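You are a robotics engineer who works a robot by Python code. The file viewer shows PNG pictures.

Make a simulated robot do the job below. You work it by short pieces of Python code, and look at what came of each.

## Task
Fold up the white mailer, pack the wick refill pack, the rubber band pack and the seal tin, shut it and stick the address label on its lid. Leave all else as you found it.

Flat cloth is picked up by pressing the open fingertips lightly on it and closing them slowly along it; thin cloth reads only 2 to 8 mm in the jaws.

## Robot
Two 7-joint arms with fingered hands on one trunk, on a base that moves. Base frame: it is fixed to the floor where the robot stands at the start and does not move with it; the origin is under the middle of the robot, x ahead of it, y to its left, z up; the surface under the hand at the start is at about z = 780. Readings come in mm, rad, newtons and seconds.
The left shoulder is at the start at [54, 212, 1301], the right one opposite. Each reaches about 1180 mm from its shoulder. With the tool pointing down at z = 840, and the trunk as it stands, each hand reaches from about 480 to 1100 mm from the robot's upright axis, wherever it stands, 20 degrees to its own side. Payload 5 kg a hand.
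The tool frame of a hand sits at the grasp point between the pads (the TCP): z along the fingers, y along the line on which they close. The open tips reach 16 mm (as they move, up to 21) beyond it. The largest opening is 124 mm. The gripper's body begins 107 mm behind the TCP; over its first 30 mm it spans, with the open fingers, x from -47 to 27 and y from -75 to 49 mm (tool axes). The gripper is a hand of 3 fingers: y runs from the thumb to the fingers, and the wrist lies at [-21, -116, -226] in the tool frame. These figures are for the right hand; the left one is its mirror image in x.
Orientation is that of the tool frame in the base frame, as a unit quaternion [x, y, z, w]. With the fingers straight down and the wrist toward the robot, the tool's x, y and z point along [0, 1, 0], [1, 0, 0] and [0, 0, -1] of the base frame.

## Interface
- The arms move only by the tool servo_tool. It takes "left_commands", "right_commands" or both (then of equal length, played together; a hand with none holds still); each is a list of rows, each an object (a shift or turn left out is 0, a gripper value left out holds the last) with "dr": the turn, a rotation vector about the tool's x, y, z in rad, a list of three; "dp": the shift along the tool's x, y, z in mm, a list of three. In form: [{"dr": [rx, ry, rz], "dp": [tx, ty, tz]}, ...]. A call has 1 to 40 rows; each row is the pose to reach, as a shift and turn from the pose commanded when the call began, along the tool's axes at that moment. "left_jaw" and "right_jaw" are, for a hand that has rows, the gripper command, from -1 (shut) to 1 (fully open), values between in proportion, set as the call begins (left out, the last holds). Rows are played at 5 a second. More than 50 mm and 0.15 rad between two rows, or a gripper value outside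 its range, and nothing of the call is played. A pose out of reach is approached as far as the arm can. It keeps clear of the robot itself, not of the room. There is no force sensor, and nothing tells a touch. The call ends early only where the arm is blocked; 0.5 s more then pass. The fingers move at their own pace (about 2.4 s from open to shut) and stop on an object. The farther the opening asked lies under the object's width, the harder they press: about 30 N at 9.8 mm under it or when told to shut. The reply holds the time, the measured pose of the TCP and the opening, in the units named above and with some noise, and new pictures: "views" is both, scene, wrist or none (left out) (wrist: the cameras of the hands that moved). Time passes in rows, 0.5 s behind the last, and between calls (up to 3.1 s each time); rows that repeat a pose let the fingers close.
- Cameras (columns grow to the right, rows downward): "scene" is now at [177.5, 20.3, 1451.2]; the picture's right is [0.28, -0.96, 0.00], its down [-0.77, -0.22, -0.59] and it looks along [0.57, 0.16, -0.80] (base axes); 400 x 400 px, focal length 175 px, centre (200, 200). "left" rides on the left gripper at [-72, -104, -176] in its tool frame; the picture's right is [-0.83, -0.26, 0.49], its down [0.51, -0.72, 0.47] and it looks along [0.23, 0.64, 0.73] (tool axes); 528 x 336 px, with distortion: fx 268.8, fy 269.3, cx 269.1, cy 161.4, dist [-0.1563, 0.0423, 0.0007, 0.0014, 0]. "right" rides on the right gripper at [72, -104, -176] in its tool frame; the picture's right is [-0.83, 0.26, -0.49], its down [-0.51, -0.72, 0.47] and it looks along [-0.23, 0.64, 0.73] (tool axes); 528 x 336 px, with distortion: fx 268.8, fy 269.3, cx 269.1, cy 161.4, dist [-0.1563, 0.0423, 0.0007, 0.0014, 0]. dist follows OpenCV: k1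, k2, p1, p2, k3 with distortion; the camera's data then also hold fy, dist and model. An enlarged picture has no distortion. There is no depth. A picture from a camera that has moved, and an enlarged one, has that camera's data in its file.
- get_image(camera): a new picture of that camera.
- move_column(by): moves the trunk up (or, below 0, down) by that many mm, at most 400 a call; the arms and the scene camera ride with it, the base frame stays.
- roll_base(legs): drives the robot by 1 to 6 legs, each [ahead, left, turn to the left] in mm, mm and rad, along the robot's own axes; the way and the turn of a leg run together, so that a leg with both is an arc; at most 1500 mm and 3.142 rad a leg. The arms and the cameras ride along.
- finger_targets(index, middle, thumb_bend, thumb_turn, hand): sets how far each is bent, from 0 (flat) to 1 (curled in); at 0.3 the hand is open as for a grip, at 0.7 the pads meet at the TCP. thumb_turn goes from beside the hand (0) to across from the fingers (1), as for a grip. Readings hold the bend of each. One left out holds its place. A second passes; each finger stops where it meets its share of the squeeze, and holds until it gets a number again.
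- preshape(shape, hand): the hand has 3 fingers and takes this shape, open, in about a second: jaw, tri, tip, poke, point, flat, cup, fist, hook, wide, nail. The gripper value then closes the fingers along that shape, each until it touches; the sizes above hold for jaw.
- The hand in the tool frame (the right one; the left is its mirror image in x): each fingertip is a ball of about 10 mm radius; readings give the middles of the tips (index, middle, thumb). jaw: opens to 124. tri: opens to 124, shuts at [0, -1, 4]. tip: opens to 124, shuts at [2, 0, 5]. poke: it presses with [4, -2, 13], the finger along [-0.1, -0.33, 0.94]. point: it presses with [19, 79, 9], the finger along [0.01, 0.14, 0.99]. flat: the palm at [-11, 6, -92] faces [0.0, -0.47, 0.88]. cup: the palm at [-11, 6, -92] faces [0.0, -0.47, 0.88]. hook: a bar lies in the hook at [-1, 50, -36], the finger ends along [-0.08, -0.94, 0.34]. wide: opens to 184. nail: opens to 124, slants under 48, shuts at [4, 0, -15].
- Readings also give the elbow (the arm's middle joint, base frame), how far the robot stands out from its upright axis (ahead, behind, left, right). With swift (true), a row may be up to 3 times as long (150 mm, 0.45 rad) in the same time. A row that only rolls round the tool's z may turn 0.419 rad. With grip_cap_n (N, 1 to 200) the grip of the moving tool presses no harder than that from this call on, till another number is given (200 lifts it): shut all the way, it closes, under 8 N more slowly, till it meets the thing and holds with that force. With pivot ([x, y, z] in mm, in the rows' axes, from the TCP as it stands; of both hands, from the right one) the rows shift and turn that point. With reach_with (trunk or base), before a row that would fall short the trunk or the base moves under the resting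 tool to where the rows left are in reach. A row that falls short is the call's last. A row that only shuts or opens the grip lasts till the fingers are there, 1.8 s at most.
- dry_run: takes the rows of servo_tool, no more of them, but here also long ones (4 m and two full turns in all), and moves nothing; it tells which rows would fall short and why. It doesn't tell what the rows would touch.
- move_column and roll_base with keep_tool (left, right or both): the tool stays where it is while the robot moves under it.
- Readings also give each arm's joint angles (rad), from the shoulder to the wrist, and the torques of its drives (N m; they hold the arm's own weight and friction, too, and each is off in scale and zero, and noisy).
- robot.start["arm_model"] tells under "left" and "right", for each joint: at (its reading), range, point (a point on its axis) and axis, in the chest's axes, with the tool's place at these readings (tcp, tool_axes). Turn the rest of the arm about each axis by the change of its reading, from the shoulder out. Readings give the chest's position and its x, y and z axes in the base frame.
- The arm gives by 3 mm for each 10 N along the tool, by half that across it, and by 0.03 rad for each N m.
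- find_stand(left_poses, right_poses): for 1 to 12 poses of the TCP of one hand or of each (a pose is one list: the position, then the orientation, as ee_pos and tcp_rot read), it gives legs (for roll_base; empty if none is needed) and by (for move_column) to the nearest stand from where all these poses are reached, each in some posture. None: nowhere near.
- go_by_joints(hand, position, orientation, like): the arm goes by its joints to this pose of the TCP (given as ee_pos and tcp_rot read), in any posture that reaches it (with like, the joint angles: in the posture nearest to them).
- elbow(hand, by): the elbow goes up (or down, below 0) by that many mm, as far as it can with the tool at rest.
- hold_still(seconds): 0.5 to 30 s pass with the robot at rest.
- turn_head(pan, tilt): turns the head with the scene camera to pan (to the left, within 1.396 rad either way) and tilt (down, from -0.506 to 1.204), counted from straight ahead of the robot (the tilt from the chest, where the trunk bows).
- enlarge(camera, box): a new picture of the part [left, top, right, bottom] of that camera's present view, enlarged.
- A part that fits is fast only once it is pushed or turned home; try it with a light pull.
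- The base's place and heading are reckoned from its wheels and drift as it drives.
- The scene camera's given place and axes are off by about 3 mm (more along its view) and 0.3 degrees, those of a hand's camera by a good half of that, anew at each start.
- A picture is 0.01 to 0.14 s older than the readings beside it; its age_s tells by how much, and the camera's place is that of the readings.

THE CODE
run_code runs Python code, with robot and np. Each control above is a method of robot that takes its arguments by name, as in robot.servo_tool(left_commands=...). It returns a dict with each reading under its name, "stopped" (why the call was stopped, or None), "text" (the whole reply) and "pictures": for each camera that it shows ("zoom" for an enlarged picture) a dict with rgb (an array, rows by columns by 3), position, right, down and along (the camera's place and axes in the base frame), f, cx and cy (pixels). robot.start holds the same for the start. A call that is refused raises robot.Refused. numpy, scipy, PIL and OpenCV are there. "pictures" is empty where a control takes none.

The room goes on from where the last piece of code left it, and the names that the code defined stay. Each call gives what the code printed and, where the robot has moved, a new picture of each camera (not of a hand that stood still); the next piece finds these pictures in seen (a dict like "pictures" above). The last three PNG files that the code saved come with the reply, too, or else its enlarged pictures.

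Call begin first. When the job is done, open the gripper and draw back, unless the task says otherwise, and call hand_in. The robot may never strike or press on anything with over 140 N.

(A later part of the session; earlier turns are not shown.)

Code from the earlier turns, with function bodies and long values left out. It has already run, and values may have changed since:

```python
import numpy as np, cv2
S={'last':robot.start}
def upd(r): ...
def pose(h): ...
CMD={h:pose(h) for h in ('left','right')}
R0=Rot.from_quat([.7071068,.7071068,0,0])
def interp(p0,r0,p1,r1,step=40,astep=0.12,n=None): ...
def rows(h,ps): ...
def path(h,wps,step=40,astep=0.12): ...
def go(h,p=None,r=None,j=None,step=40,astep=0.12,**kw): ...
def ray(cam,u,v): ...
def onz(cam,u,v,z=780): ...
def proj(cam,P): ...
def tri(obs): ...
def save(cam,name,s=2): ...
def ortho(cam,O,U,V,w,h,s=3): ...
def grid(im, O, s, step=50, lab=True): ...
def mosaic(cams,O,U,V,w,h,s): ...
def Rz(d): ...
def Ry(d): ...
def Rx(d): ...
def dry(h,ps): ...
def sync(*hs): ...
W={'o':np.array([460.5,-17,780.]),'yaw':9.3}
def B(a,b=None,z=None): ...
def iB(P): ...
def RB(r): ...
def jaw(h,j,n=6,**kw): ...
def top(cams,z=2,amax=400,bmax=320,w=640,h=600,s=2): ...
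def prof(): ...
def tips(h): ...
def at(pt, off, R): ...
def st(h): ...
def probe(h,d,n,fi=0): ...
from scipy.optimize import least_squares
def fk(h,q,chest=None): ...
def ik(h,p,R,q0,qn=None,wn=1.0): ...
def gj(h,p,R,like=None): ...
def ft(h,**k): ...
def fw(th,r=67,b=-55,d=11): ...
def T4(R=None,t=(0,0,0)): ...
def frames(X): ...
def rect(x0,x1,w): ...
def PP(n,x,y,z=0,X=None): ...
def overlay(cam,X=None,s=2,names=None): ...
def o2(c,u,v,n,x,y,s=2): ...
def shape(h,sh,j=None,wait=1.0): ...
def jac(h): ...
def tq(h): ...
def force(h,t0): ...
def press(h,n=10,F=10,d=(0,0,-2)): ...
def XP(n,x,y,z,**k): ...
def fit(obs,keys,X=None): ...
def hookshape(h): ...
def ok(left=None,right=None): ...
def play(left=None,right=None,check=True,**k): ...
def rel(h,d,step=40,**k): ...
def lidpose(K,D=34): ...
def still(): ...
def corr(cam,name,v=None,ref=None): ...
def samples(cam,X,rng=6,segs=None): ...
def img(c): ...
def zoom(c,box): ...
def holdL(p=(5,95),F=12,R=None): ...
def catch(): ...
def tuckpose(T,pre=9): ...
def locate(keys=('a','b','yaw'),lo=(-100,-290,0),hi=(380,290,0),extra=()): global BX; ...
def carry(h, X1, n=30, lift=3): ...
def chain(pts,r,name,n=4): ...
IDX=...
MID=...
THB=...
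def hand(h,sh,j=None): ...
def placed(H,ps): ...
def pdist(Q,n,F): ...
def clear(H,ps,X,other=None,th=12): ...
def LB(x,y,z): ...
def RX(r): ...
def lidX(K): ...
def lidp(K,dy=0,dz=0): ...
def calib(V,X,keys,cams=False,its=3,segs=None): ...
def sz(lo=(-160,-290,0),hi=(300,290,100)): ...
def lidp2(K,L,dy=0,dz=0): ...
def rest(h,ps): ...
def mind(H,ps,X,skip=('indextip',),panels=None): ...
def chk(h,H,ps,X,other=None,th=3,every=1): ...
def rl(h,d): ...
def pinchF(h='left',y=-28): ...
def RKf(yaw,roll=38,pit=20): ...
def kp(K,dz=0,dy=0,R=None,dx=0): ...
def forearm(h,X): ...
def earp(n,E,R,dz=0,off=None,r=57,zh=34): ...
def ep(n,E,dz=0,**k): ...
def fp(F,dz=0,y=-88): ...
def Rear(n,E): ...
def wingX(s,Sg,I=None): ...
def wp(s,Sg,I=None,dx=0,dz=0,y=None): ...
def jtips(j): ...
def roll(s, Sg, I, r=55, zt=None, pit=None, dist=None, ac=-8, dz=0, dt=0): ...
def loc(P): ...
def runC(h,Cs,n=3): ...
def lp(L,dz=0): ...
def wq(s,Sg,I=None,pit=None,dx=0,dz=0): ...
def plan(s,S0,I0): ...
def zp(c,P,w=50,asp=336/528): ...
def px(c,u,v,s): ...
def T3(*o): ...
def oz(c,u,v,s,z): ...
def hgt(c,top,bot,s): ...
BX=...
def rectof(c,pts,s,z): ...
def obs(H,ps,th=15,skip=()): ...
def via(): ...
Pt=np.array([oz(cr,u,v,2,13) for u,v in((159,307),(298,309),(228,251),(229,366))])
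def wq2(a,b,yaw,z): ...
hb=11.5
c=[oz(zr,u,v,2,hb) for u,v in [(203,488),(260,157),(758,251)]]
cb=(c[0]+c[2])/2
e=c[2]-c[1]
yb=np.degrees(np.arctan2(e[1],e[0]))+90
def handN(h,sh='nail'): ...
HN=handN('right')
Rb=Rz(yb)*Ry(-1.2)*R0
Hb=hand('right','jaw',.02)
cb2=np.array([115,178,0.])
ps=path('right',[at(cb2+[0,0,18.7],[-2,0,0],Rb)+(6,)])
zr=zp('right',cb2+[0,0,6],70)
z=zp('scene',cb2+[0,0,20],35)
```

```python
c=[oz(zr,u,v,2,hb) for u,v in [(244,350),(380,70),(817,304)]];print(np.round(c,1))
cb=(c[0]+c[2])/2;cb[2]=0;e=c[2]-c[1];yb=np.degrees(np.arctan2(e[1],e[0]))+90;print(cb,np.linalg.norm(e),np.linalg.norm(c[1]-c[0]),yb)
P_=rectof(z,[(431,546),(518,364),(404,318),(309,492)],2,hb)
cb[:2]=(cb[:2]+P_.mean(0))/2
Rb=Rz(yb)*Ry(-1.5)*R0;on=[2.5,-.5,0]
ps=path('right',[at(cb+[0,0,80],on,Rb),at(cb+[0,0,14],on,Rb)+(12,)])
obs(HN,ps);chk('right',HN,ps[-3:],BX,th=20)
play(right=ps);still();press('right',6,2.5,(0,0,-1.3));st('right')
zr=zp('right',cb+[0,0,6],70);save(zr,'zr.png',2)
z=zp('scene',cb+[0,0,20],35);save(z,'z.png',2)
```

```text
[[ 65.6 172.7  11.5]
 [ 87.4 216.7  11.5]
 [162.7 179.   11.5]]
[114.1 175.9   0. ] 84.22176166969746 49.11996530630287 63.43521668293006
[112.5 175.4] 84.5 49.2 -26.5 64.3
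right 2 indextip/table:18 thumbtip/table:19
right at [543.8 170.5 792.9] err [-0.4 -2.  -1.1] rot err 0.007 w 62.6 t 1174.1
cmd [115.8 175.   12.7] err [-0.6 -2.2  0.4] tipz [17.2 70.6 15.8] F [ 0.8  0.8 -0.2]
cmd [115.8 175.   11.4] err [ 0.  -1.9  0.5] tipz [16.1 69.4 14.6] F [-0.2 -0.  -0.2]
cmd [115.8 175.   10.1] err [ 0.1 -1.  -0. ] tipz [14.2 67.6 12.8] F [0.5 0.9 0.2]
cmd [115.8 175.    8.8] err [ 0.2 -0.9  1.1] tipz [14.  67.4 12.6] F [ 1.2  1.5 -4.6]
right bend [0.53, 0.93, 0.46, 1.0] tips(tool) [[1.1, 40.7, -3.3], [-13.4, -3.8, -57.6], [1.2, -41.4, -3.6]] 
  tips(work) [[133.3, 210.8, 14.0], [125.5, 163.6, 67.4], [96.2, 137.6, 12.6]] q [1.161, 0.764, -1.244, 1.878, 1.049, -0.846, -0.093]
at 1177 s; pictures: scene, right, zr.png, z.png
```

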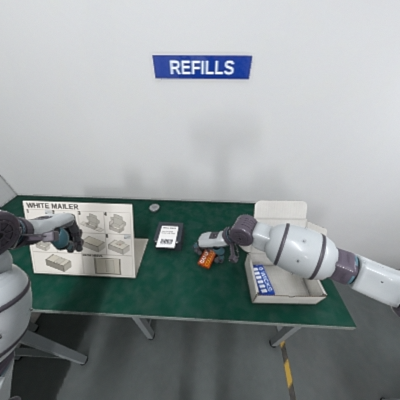

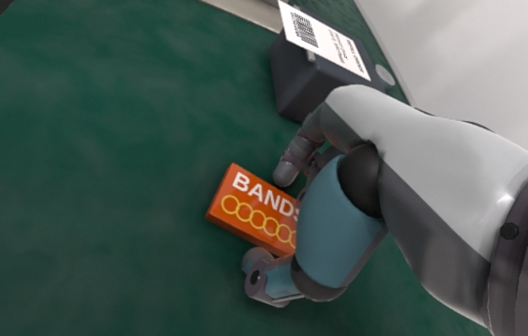

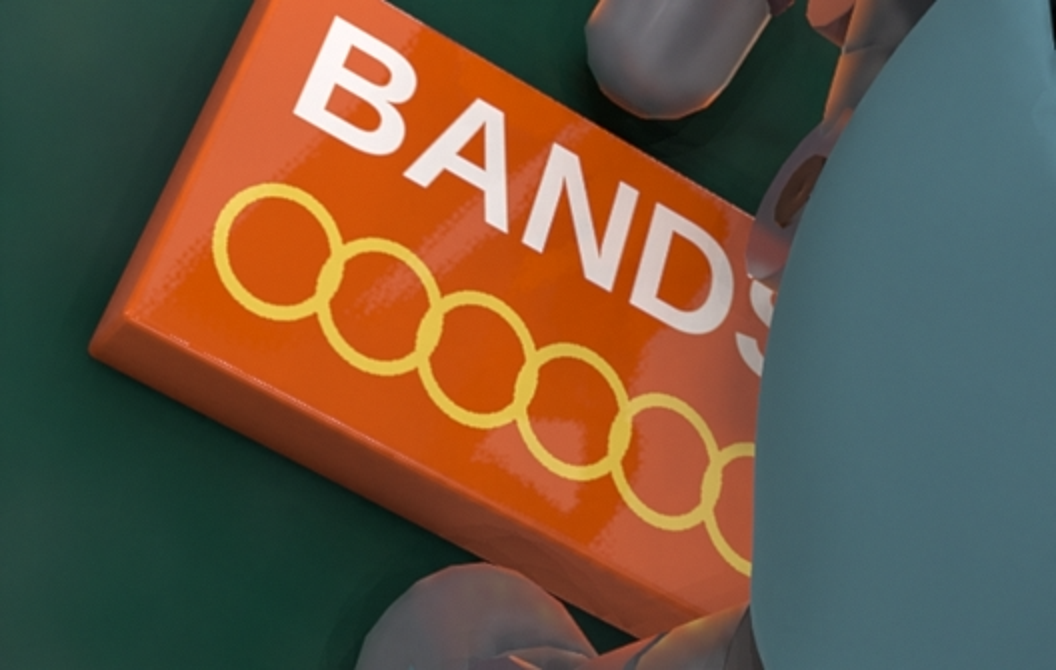

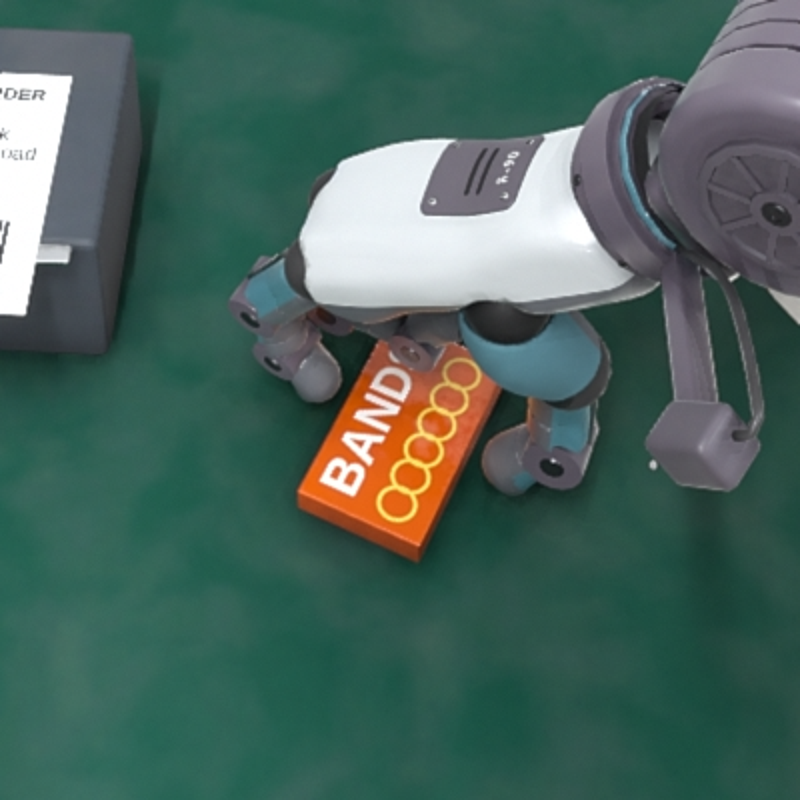

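```python
t00=None
for j,dz in((-.08,-3.5),(-.16,-4.5),(-.24,-3.5)):
    jaw('right',j,4,grip_cap_n=6)
    p,q=CMD['right'];play(right=[(p+[0,0,dz/2],q),(p+[0,0,dz],q)],quiet=True)
    print(j,S['last']['right_gripper_width'],iB(CMD['right'][0])[2],iB(pose('right')[0])[2],S['last']['right_fingertips'],tips('right')[:,2])
zr=zp('right',cb+[0,0,6],70);save(zr,'zr.png',2)
z=zp('scene',cb+[0,0,20],35);save(z,'z.png',2)
```

```text
-0.08 57.0 5.313088474154142 4.2000000000000455 [[1.4, 38.6, -7.4], [-13.4, -3.8, -57.6], [0.7, -39.2, -8.8]] [12.4 61.7 12.2]
-0.16 51.9 0.8130884741541422 -0.7000000000000455 [[2.4, 36.0, -10.3], [-13.4, -3.8, -57.6], [1.7, -36.7, -13.4]] [10.3 56.8 11.9]
-0.24 46.5 -2.686911525845858 -3.0 [[3.2, 33.4, -15.0], [-12.6, -4.2, -59.0], [3.1, -34.3, -16.4]] [12.7 55.9 12.6]
at 1186 s; pictures: scene, right, zr.png, z.png
```

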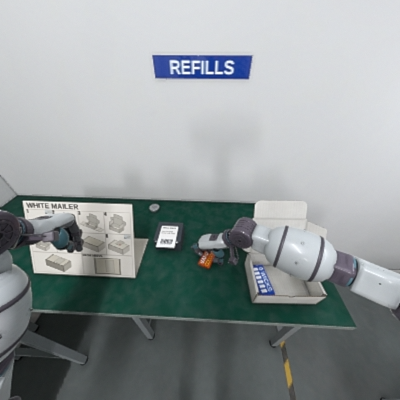

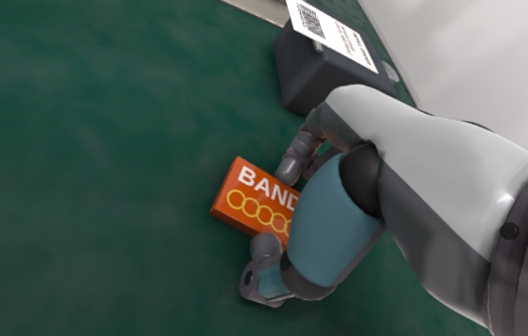

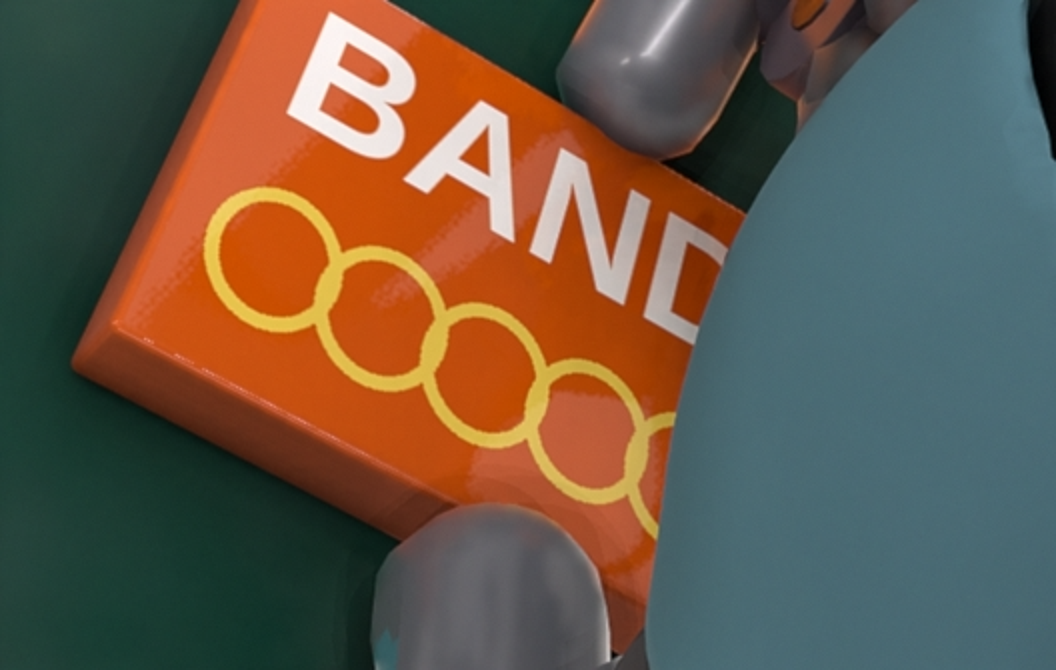

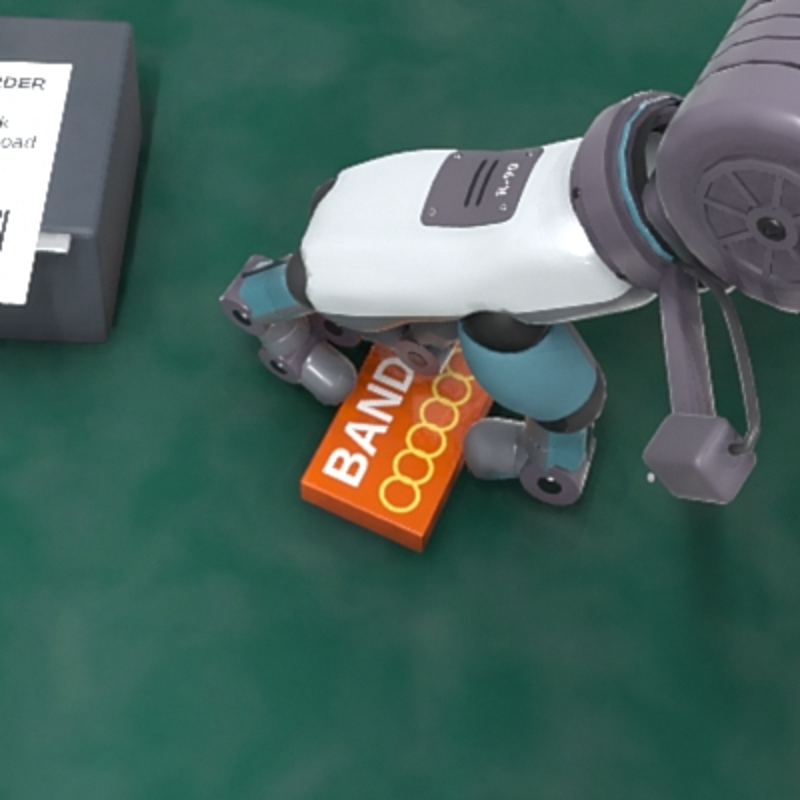

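```python
press('right',4,3,(0,0,-1.2))
jaw('right',-1,8,grip_cap_n=6);st('right');print(S['last']['right_gripper_width'])
rel('right',[0,0,14],step=4);st('right')
a0=zp('right',cb+[0,0,20],70)
p,q=CMD['right'];d=Rz(W['yaw']).apply
play(right=[(p+d(v),q) for v in [(0,0,20),(0,0,20),(0,0,0),(0,0,0),(20,0,0),(20,0,0),(0,0,0),(0,-20,0),(0,-20,0),(0,0,0),(0,0,0)]]);st('right')
a1=zp('right',cb+[0,0,20],70)
save(np.hstack([a0['rgb'],a1['rgb']]),'zr.png',1.5)
z=zp('scene',cb+[0,0,20],35);save(z,'z.png',2)
```

```text
cmd [115.8 175.   -3.9] err [ 1.1 -2.3  1. ] tipz [12.8 54.4 12.7] F [ 2.1  1.3 -3.3]
right bend [0.66, 1.0, 0.47, 1.0] tips(tool) [[3.7, 31.5, -15.2], [-13.3, -2.2, -71.6], [2.7, -32.5, -16.8]] 
  tips(work) [[126.7, 204.2, 12.0], [126.0, 165.4, 67.7], [98.7, 146.7, 12.2]] q [1.145, 0.759, -1.25, 1.859, 1.042, -0.827, -0.105]
44.8
right at [546.1 171.2 789. ] err [ 1.9 -1.3 -1.1] rot err 0.006 w 44.7 t 1191.4
right bend [0.65, 1.0, 0.47, 1.0] tips(tool) [[3.9, 33.0, -15.0], [-13.3, -2.2, -71.6], [2.7, -32.5, -16.8]] 
  tips(work) [[128.6, 204.3, 24.7], [127.4, 164.1, 80.6], [100.1, 145.3, 25.1]] q [1.157, 0.763, -1.241, 1.878, 1.049, -0.848, -0.094]
right at [544.5 170.3 789.4] err [ 0.3 -2.2 -0.7] rot err 0.007 w 44.7 t 1194.2
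right bend [0.65, 1.0, 0.47, 1.0] tips(tool) [[3.9, 33.0, -15.0], [-13.3, -2.2, -71.6], [2.7, -32.5, -16.8]] 
  tips(work) [[126.9, 203.7, 25.1], [125.7, 163.6, 81.0], [98.4, 144.7, 25.5]] q [1.15, 0.761, -1.239, 1.876, 1.047, -0.848, -0.096]
at 1195 s; pictures: scene, right, zr.png, z.png
```

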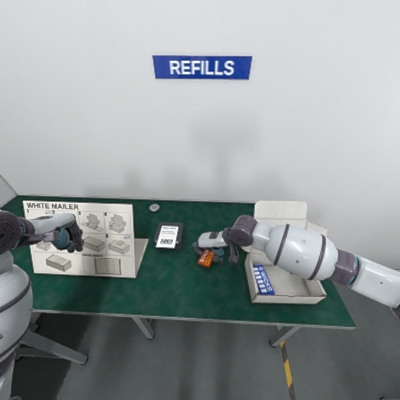

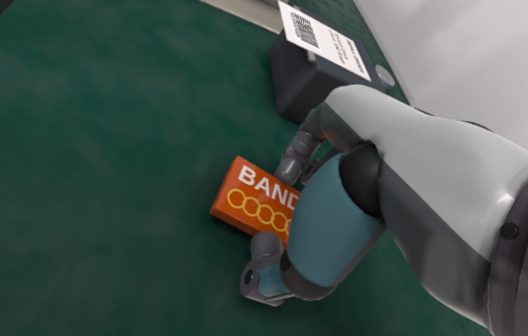

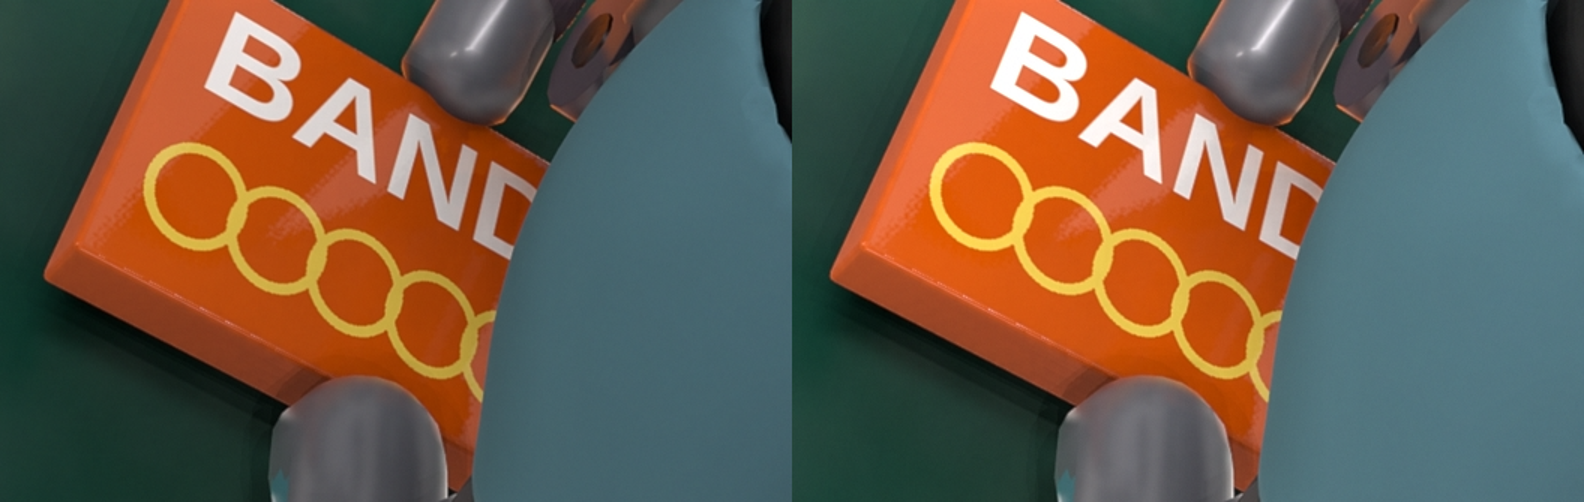

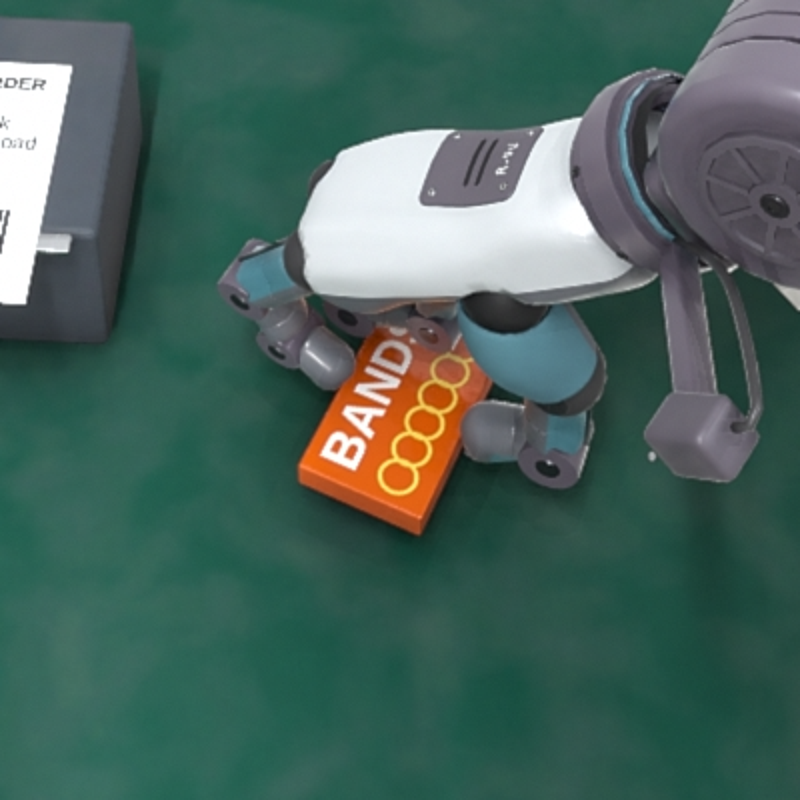

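```python
Rb2=RX(Rz(88)*Ry(-1.5)*R0)
tb=LB(12,-31,0)
ps=path('right',[at(np.array([40,130,15.]),on,Rz(68)*Ry(-1.5)*R0)+(12,),at(np.array([20,120,95.]),on,Rz(70)*Ry(-1.5)*R0)+(12,),at(tb+[0,0,95],on,Rb2)+(14,)],astep=.06)
chk('right',HN,ps,BX,th=8);obs(HN,ps);print(len(ps))
play(right=ps);st('right')
z=sz((-90,-230,0),(110,40,90));save(z,'z.png',2)
r2=img('right');overlay(r2,BX)
```

```text
33
right at [ 500.3 -144.7  876.1] err [ 0.  -1.7  1.1] rot err 0.004 w 44.1 t 1203.9
right bend [0.65, 1.0, 0.48, 1.0] tips(tool) [[3.9, 33.0, -15.0], [-13.3, -2.2, -71.6], [3.0, -33.6, -17.1]] 
  tips(work) [[19.0, -98.2, 111.9], [34.1, -135.7, 167.6], [16.3, -164.8, 112.3]] q [1.108, 1.344, -1.114, 1.936, 1.934, -0.984, -1.216]
at 1204 s; pictures: scene, right, z.png
```

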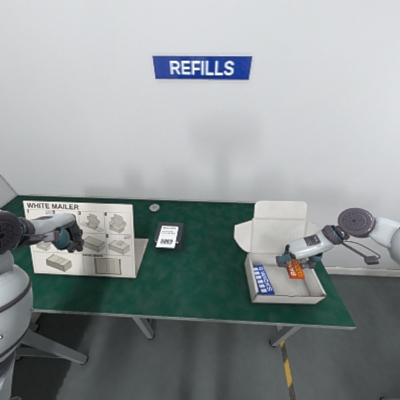

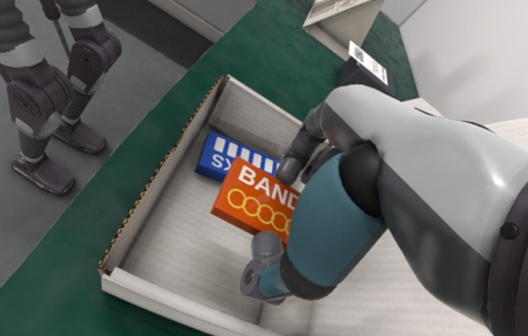

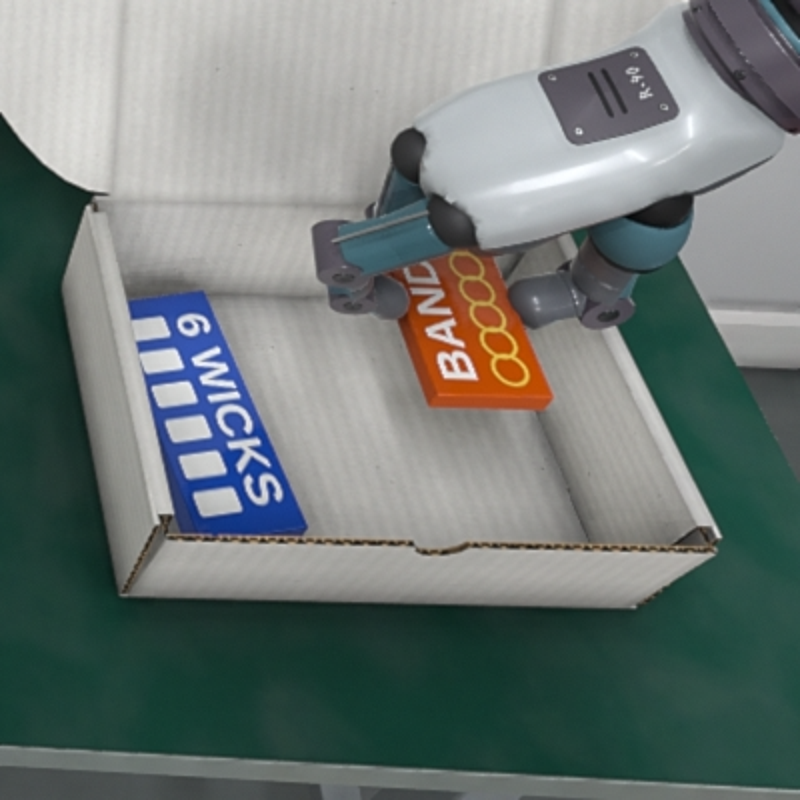

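```python
X1=fit([o2(z,120,596,'base',-74.5,115.5),o2(z,636,608,'base',-74.5,-115.5),o2(z,63,287,'base',74.5,115.5)],['a','b','yaw'])
tb=LB(14,-29,0)
ps=path('right',[at(tb+[0,0,25],on,Rb2)+(12,),at(tb+[0,0,3],on,Rb2)+(6,)])
chk('right',HN,ps,X1,th=6)
play(right=ps);still();press('right',4,2.5,(0,0,-1.3));st('right')
z=sz((-90,-230,0),(110,40,90));save(z,'z.png',2)
```

```text
{'a': 7.3, 'b': -98.4, 'yaw': -1.6} res [ 0.2 -0.7 -0.4  0.   0.3  1.1]
right 9 indextip/base:5 thumbtip/base:6
right at [ 503.3 -140.9  783.1] err [ 1.3 -0.2  0.1] rot err 0.004 w 44.4 t 1208.7
cmd [  23.4 -127.3    1.7] err [-0.2 -1.1  0.3] tipz [17.9 73.5 17. ] F [ 1.   0.8 -0.9]
cmd [  23.4 -127.3    0.4] err [ 0.1 -1.1  0.4] tipz [16.7 72.3 15.8] F [ 1.4  0.6 -2.8]
right bend [0.65, 1.0, 0.47, 1.0] tips(tool) [[3.8, 32.3, -15.1], [-13.3, -2.2, -71.6], [4.1, -34.0, -15.9]] 
  tips(work) [[21.4, -96.3, 16.7], [36.4, -133.2, 72.3], [17.5, -162.5, 15.8]] q [1.045, 1.258, -1.182, 1.82, 1.901, -0.894, -1.314]
at 1210 s; pictures: scene, right, z.png
```

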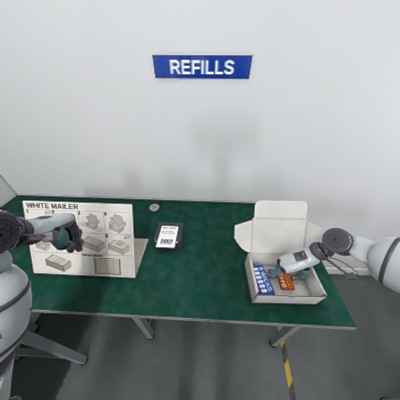

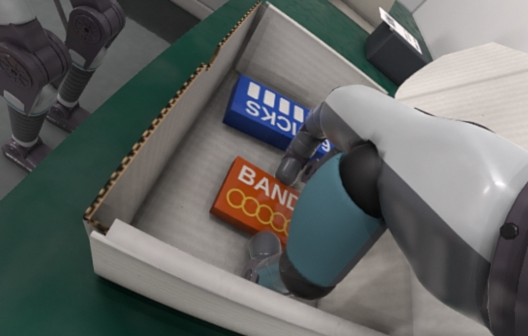

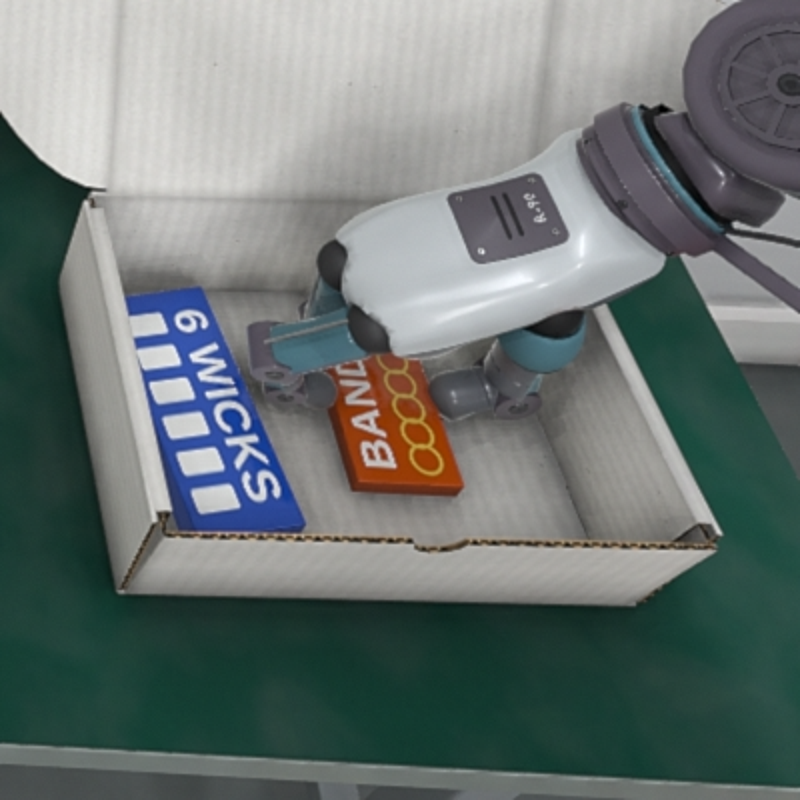

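```python
jaw('right',-.16,5)
p,q=CMD['right'];play(right=[(p+[0,0,4],q),(p+[0,0,8],q)],quiet=True)
jaw('right',-.1,3);rel('right',[0,0,130],step=20)
shape('right','jaw',-.95);upd(robot.hold_still(seconds=2));st('right')
z=sz((-90,-230,0),(110,40,90));save(z,'z.png',2)
Hc=hand('right','jaw',-1)
ps=path('right',[wq2(2,-76,15,140),wq2(2,-76,15,20.5)+(20,),wq2(2,-33,15,20.5)+(6,)])
chk('right',Hc,ps,X1,th=4);print(ok(right=ps))
```

```text
right at [ 500.6 -141.   918.2] err [-1.4 -0.3 -0.2] rot err 0.005 w 55.2 t 1217.6
right jaw [0.33, 0.69, 0.66, 1.0] [[8.1, 63.4, 5.4], [-14.9, 11.7, 4.4], [-0.5, -15.9, 3.0]]
right bend [0.47, 0.69, 0.68, 1.0] tips(tool) [[8.2, 45.5, 5.3], [-14.9, 11.7, 4.4], [0.2, -13.7, 2.7]] 
  tips(work) [[16.4, -81.6, 133.6], [37.7, -116.6, 133.7], [21.3, -141.2, 134.8]] q [1.171, 1.368, -1.096, 1.976, 1.953, -1.033, -1.164]
right 16 middletip/base:3 indextip/base:3
right 17 middletip/base:3 indextip/base:3
right 18 middletip/base:3 indextip/base:3
right 19 middletip/base:3 indextip/base:3
right 20 middletip/base:3 indextip/base:3
right 21 middletip/base:3 indextip/base:3
right 22 middletip/base:3 indextip/base:3
right 23 middletip/base:3 indextip/base:3
right 24 middletip/base:3 indextip/base:3
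True
at 1228 s; pictures: scene, right, z.png
```

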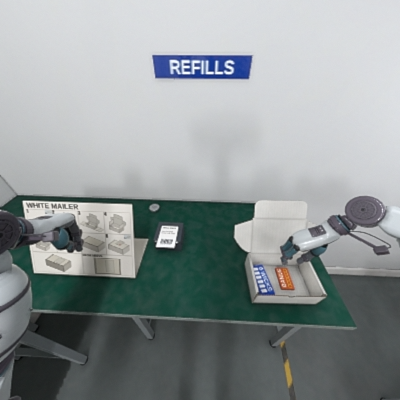

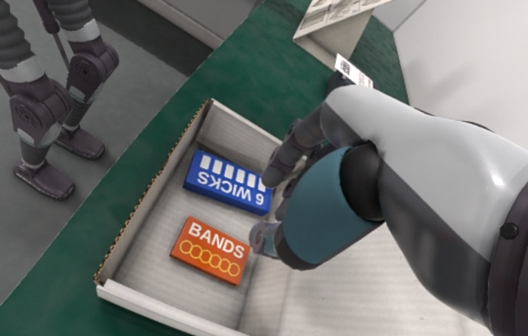

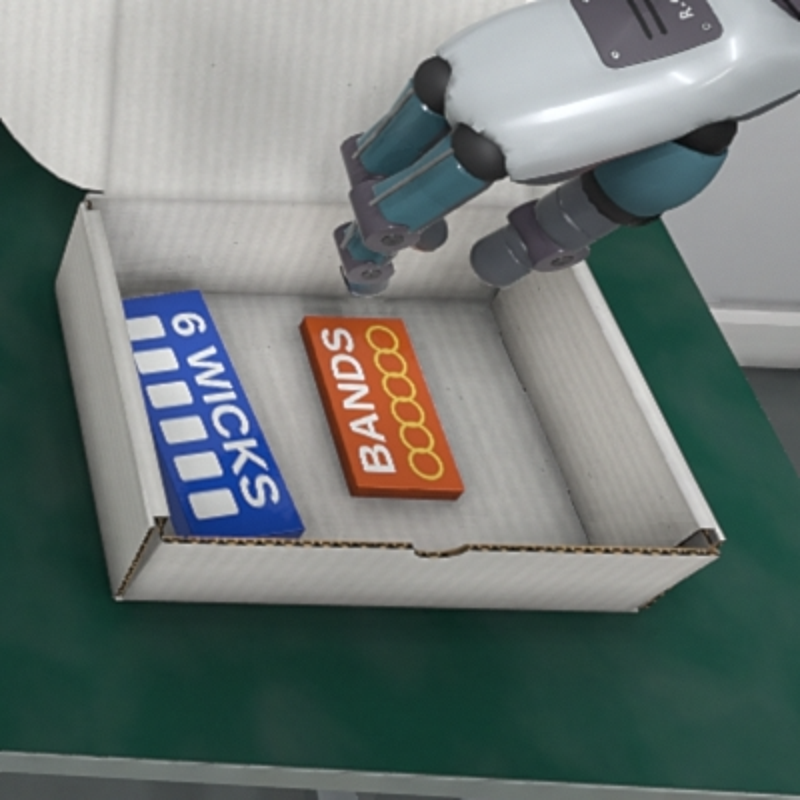

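```python
jaw('right',-1,10,grip_cap_n=10);st('right')
print([loc(oz(z,u,v,2,14)).round(1).tolist() for u,v in [(304,317),(401,319),(463,490),(358,488)]])
def wq3(a,b,yaw,z): return at(LB(a,b,z),[0,0,0],RX(Rz(yaw)*R0))
ps=path('right',[wq3(9,-77,12,140),wq3(9,-77,12,21.5)+(20,),wq3(9,-34,12,21.5)+(6,)])
chk('right',Hc,ps,X1,th=3)
if S['last']['right_bend'][0]>.68:
    play(right=ps);rel('right',[-3,-8,0]);rel('right',[0,0,125],step=25)
z=sz((-90,-230,0),(110,40,90));save(z,'z.png',2)
```

```text
right bend [0.71, 0.72, 0.71, 1.0] tips(tool) [[8.2, 5.4, 5.0], [-15.3, 3.0, 3.0], [-0.4, -7.6, 2.6]] 
  tips(work) [[14.3, -121.6, 132.9], [37.6, -125.3, 134.9], [22.2, -135.1, 135.0]] q [1.171, 1.368, -1.096, 1.976, 1.953, -1.033, -1.164]
[[54.3, -4.6, 14.0], [53.8, -53.6, 14.0], [-30.1, -51.3, 14.0], [-29.8, -2.9, 14.0]]
right 17 middle/K:2
right 18 middle/K:2
right 19 middle/K:2
right 20 middle/K:2
right 21 middle/K:3
right 22 middle/K:3
right 23 middle/K:3
right 24 middle/K:3
right 25 middle/K:3
right at [ 496.4 -147.3  801.7] err [ 1.1 -0.1  0.2] rot err 0.004 w 0.0 t 1238.3
right at [ 493.3 -156.4  801.3] err [-0.3 -0.9 -0.2] rot err 0.005 w 0.0 t 1238.8
right at [ 492.7 -155.3  925.4] err [-0.9  0.2 -1.1] rot err 0.004 w 0.0 t 1240.4
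at 1240 s; pictures: scene, right, z.png
```

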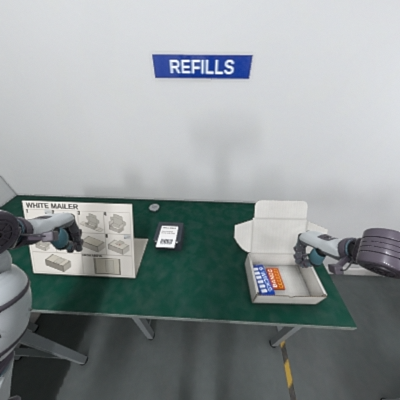

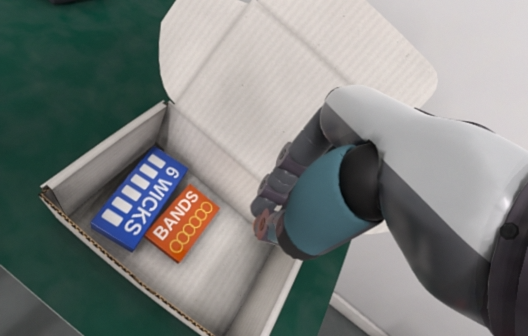

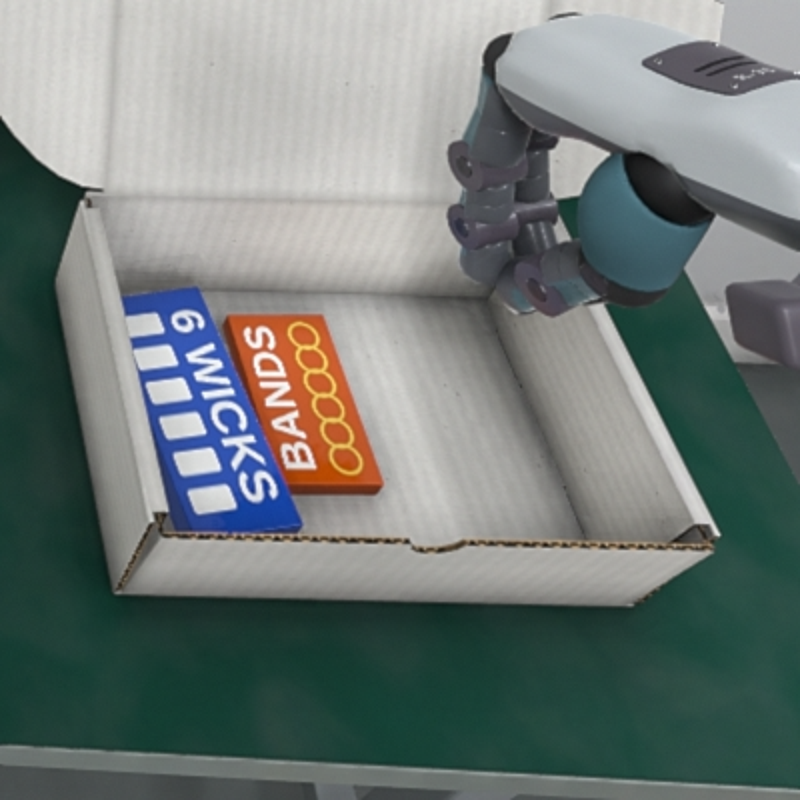

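```python
ct=np.array([435,470.5,0]);print(Pt)
Rt=Rz(55)*R0
Hb=hand('right','jaw',.15)
ps=path('right',[(B(5,-60,160),RB(Rz(45)*R0)),(B(10,130,165),RB(Rz(55)*R0)),(B(200,300,170),RB(Rt)),at(ct+[-20,-20,120],[0,0,0],Rt)])
ps2=[at(ct+[0,0,k],[0,0,0],Rt) for k in (80,50,17)]
chk('right',Hb,ps,BX,th=10);obs(Hb,ps+ps2,th=20)
print(len(ps),ok(right=ps+ps2))
print(S['last']['robot x, y, heading'],S['last']['stands out'],S['last']['chest position'])
```

```text
[[427.1 496.5  13. ]
 [442.6 443.6  13. ]
 [462.1 479.2  13. ]
 [409.2 464.   13. ]]
OBS {'wall': (6, 24, 'middle')}
right hand would fall short: row 25, 26, 27 (row 25: the arm is stretched; short by 9.0 mm and 0.0 rad; the last pose is in reach with the trunk moved by -50.0 mm; with reach_with the robot looks for a place from which the rows are in reach)
right fingertips at the last pose, as now bent (base frame): [[808.0, 523.0, 792.0], [827.0, 511.0, 794.0], [809.0, 507.0, 794.0]]
24 False
[-61.1, 116.4, 0.158] [568.0, 260.0, 520.0, 771.0] [-28.2, 119.1, 1311.7]
at 1242 s; pictures: scene
```

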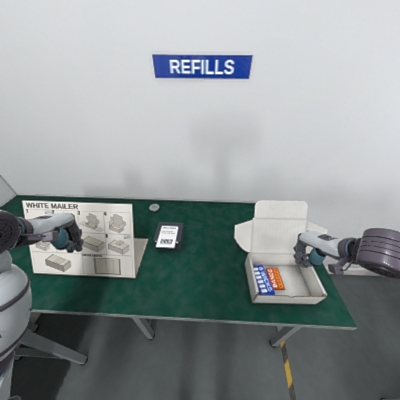

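```python
print(S['last']['trunk travel left (down, up)'])
ps=path('right',[(B(5,-60,170),RB(Rz(45)*R0)),(B(10,130,200),RB(Rz(55)*R0)),(B(200,280,240),RB(Rt))])
play(right=ps,rj=.15)
r=upd(robot.move_column(by=-70));print(r['stopped'],r['chest position']);sync()
print(iB(pose('right')[0]),iB(pose('left')[0]))
ps=path('right',[at(ct+[-25,-25,110],[0,0,0],Rt)])
obs(Hb,ps);print(ok(right=ps+ps2))
play(right=ps)
zr=zp('right',ct+[0,0,6],50);save(zr,'zr.png',2)
z=zp('scene',ct+[0,0,20],25);save(z,'z.png',2)
```

```text
[-495.0, 68.0]
right at [ 610.7  289.6 1019.9] err [ 0.3 -0.2 -0.1] rot err 0.007 w 70.5 t 1248.4
None [-6.3, 121.9, 1240.8]
[201.3 278.8 170.4] [-22.  580.  123.3]
True
right at [790.  486.6 888.1] err [-0.9 -0.4 -1.9] rot err 0.006 w 70.5 t 1251.8
at 1252 s; pictures: scene, right, left, zr.png, z.png
```

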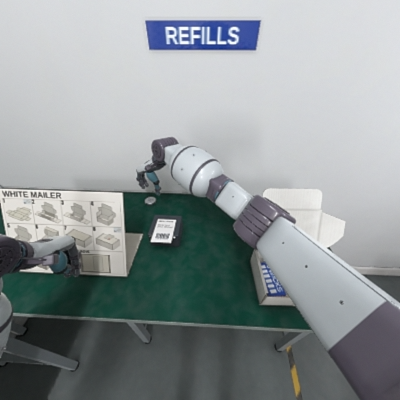

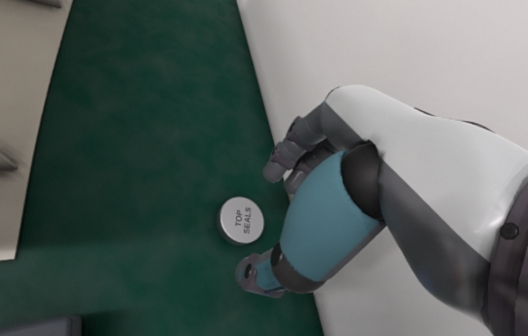

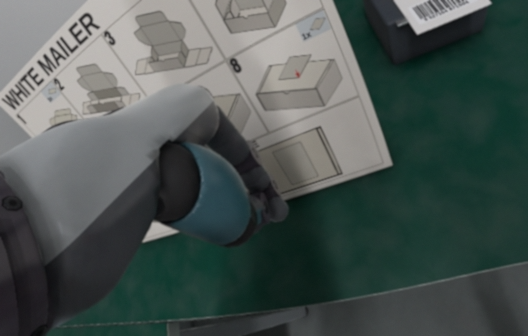

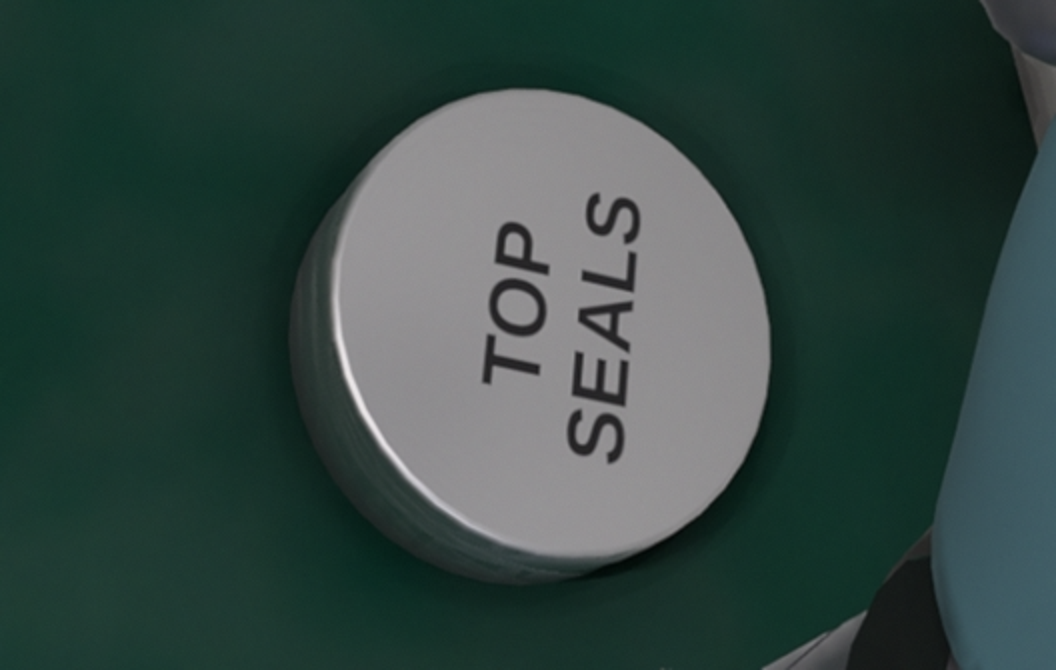

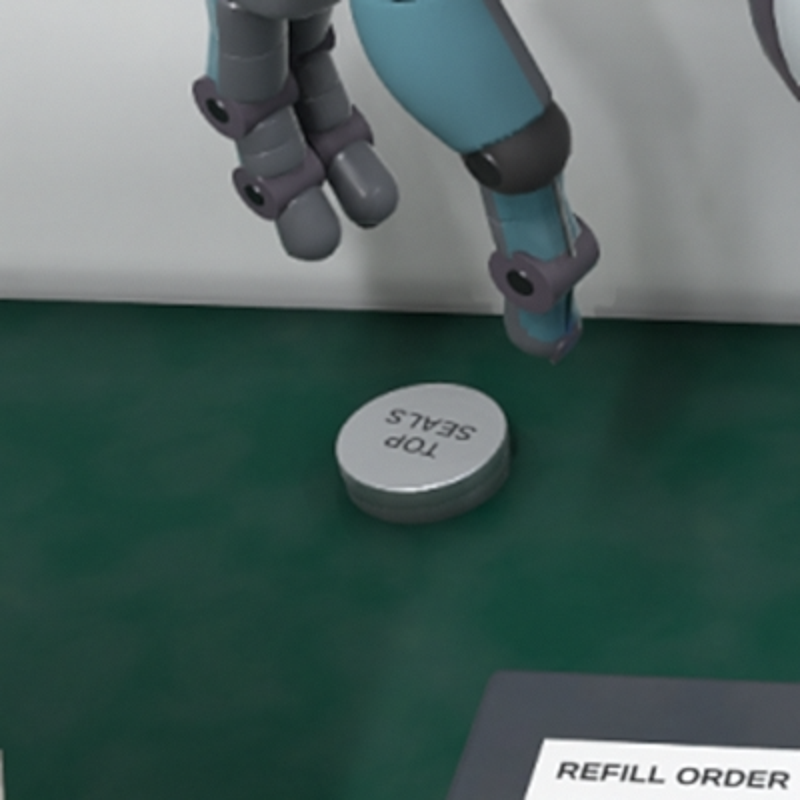

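```python
topP=[(335,290),(352,190),(430,112),(520,88),(620,108),(715,185),(770,340),(745,465),(660,540),(560,558),(450,520),(375,430)]
botP=[(290,345),(305,430),(365,520),(450,572),(520,586)]
def circ(c,pts,z):
    P=np.array([oz(c,u,v,2,z)[:2] for u,v in pts]);s=least_squares(lambda x:np.linalg.norm(P-x[:2],axis=1)-x[2],[*P.mean(0),27]);return s.x,np.abs(s.fun).max()
for h_ in (12,14,16,18):
    x,e=circ(zr,topP,h_);Pb_=np.array([oz(zr,u,v,2,0)[:2] for u,v in botP]);print(h_,x,round(e,2),np.linalg.norm(Pb_-x[:2],axis=1)-x[2])
print(circ(z,[(336,450),(365,405),(440,382),(495,398),(508,422),(470,470),(400,491),(352,480)],15))
print([oz(z,u,v,2,0) for u,v in [(100,301),(400,311),(700,321)]])
st('left')
```

```text
12 [436.8 470.6  27.7] 0.5 [0.6 1.1 1.1 0.6 0.3]
14 [435.7 470.1  27.5] 0.5 [-0.2  0.2  0.2 -0.2 -0.2]
16 [434.6 469.6  27.3] 0.49 [-1.  -0.8 -0.8 -0.9 -0.7]
18 [433.5 469.1  27.1] 0.49 [-1.8 -1.7 -1.8 -1.7 -1.1]
(array([431.1, 468.3,  27.5]), np.float64(1.360881571410026))
[array([522.6, 604.9,   0. ]), array([516.8, 496.6,   0. ]), array([511.1, 389.2,   0. ])]
left bend [0.72, 0.71, 0.72, 1.0] tips(tool) [[-7.6, 3.5, 2.9], [18.2, 5.7, 4.4], [3.9, 10.4, -2.3]] 
  tips(work) [[-17.9, 571.7, 117.3], [-20.3, 597.5, 115.9], [-12.5, 584.2, 121.7]] q [0.415, 0.565, 0.302, 2.512, 0.578, -1.95, 0.417]
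at 1252 s; pictures: none, as the robot has not moved
```

```python
ct=np.array([434.8,469.8,0])
shape('right','nail',0.1);upd(robot.hold_still(seconds=3));st('right')
Rt=Rz(55)*Ry(-1.5)*R0
ps=path('right',[at(ct+[0,0,80],on,Rt),at(ct+[0,0,17],on,Rt)+(12,)])
obs(HN,ps);print(ok(right=ps+[at(ct+[0,0,-6],on,Rt)]))
play(right=ps);still();press('right',6,2.5,(0,0,-1.3));st('right')
zr=zp('right',ct+[0,0,6],70);save(zr,'zr.png',2)
z=zp('scene',ct+[0,0,20],25);save(z,'z.png',2)
```

```text
right nail [0.49, 0.93, 0.5, 1.0] [[-0.1, 43.9, 2.6], [-13.0, -4.2, -57.2], [-1.0, -43.3, -0.4]]
right bend [0.49, 0.93, 0.5, 1.0] tips(tool) [[-0.1, 43.9, 2.6], [-13.0, -4.2, -57.2], [0.3, -44.2, -0.4]] 
  tips(work) [[434.6, 480.9, 105.2], [417.5, 434.1, 165.0], [383.7, 409.0, 108.2]] q [1.66, -0.042, -1.018, 0.918, 1.025, -1.098, -0.197]
True
right at [813.1 513.7 794.6] err [-0.8 -0.7 -2.4] rot err 0.002 w 67.3 t 1263.3
cmd [437.1 468.8  15.7] err [-1.7 -0.3 -2.3] tipz [11.9 70.5 12.7] F [-0.7 -0.1  0.4]
cmd [437.1 468.8  14.4] err [-1.6 -0.4 -1.3] tipz [11.5 70.2 12.5] F [-0.6  0.7 -1.3]
cmd [437.1 468.8  13.1] err [-1.1 -1.1 -1. ] tipz [10.3 69.2 11. ] F [-0.5  0.5 -3. ]
right bend [0.49, 0.93, 0.5, 1.0] tips(tool) [[-0.1, 43.9, 2.6], [-13.0, -4.2, -57.2], [0.7, -43.8, 0.3]] 
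  tips(work) [[461.3, 503.6, 10.3], [443.6, 456.0, 69.2], [410.4, 432.2, 11.0]] q [1.73, -0.154, -1.34, 0.55, 1.4, -0.805, -0.382]
at 1266 s; pictures: scene, right, zr.png, z.png
```

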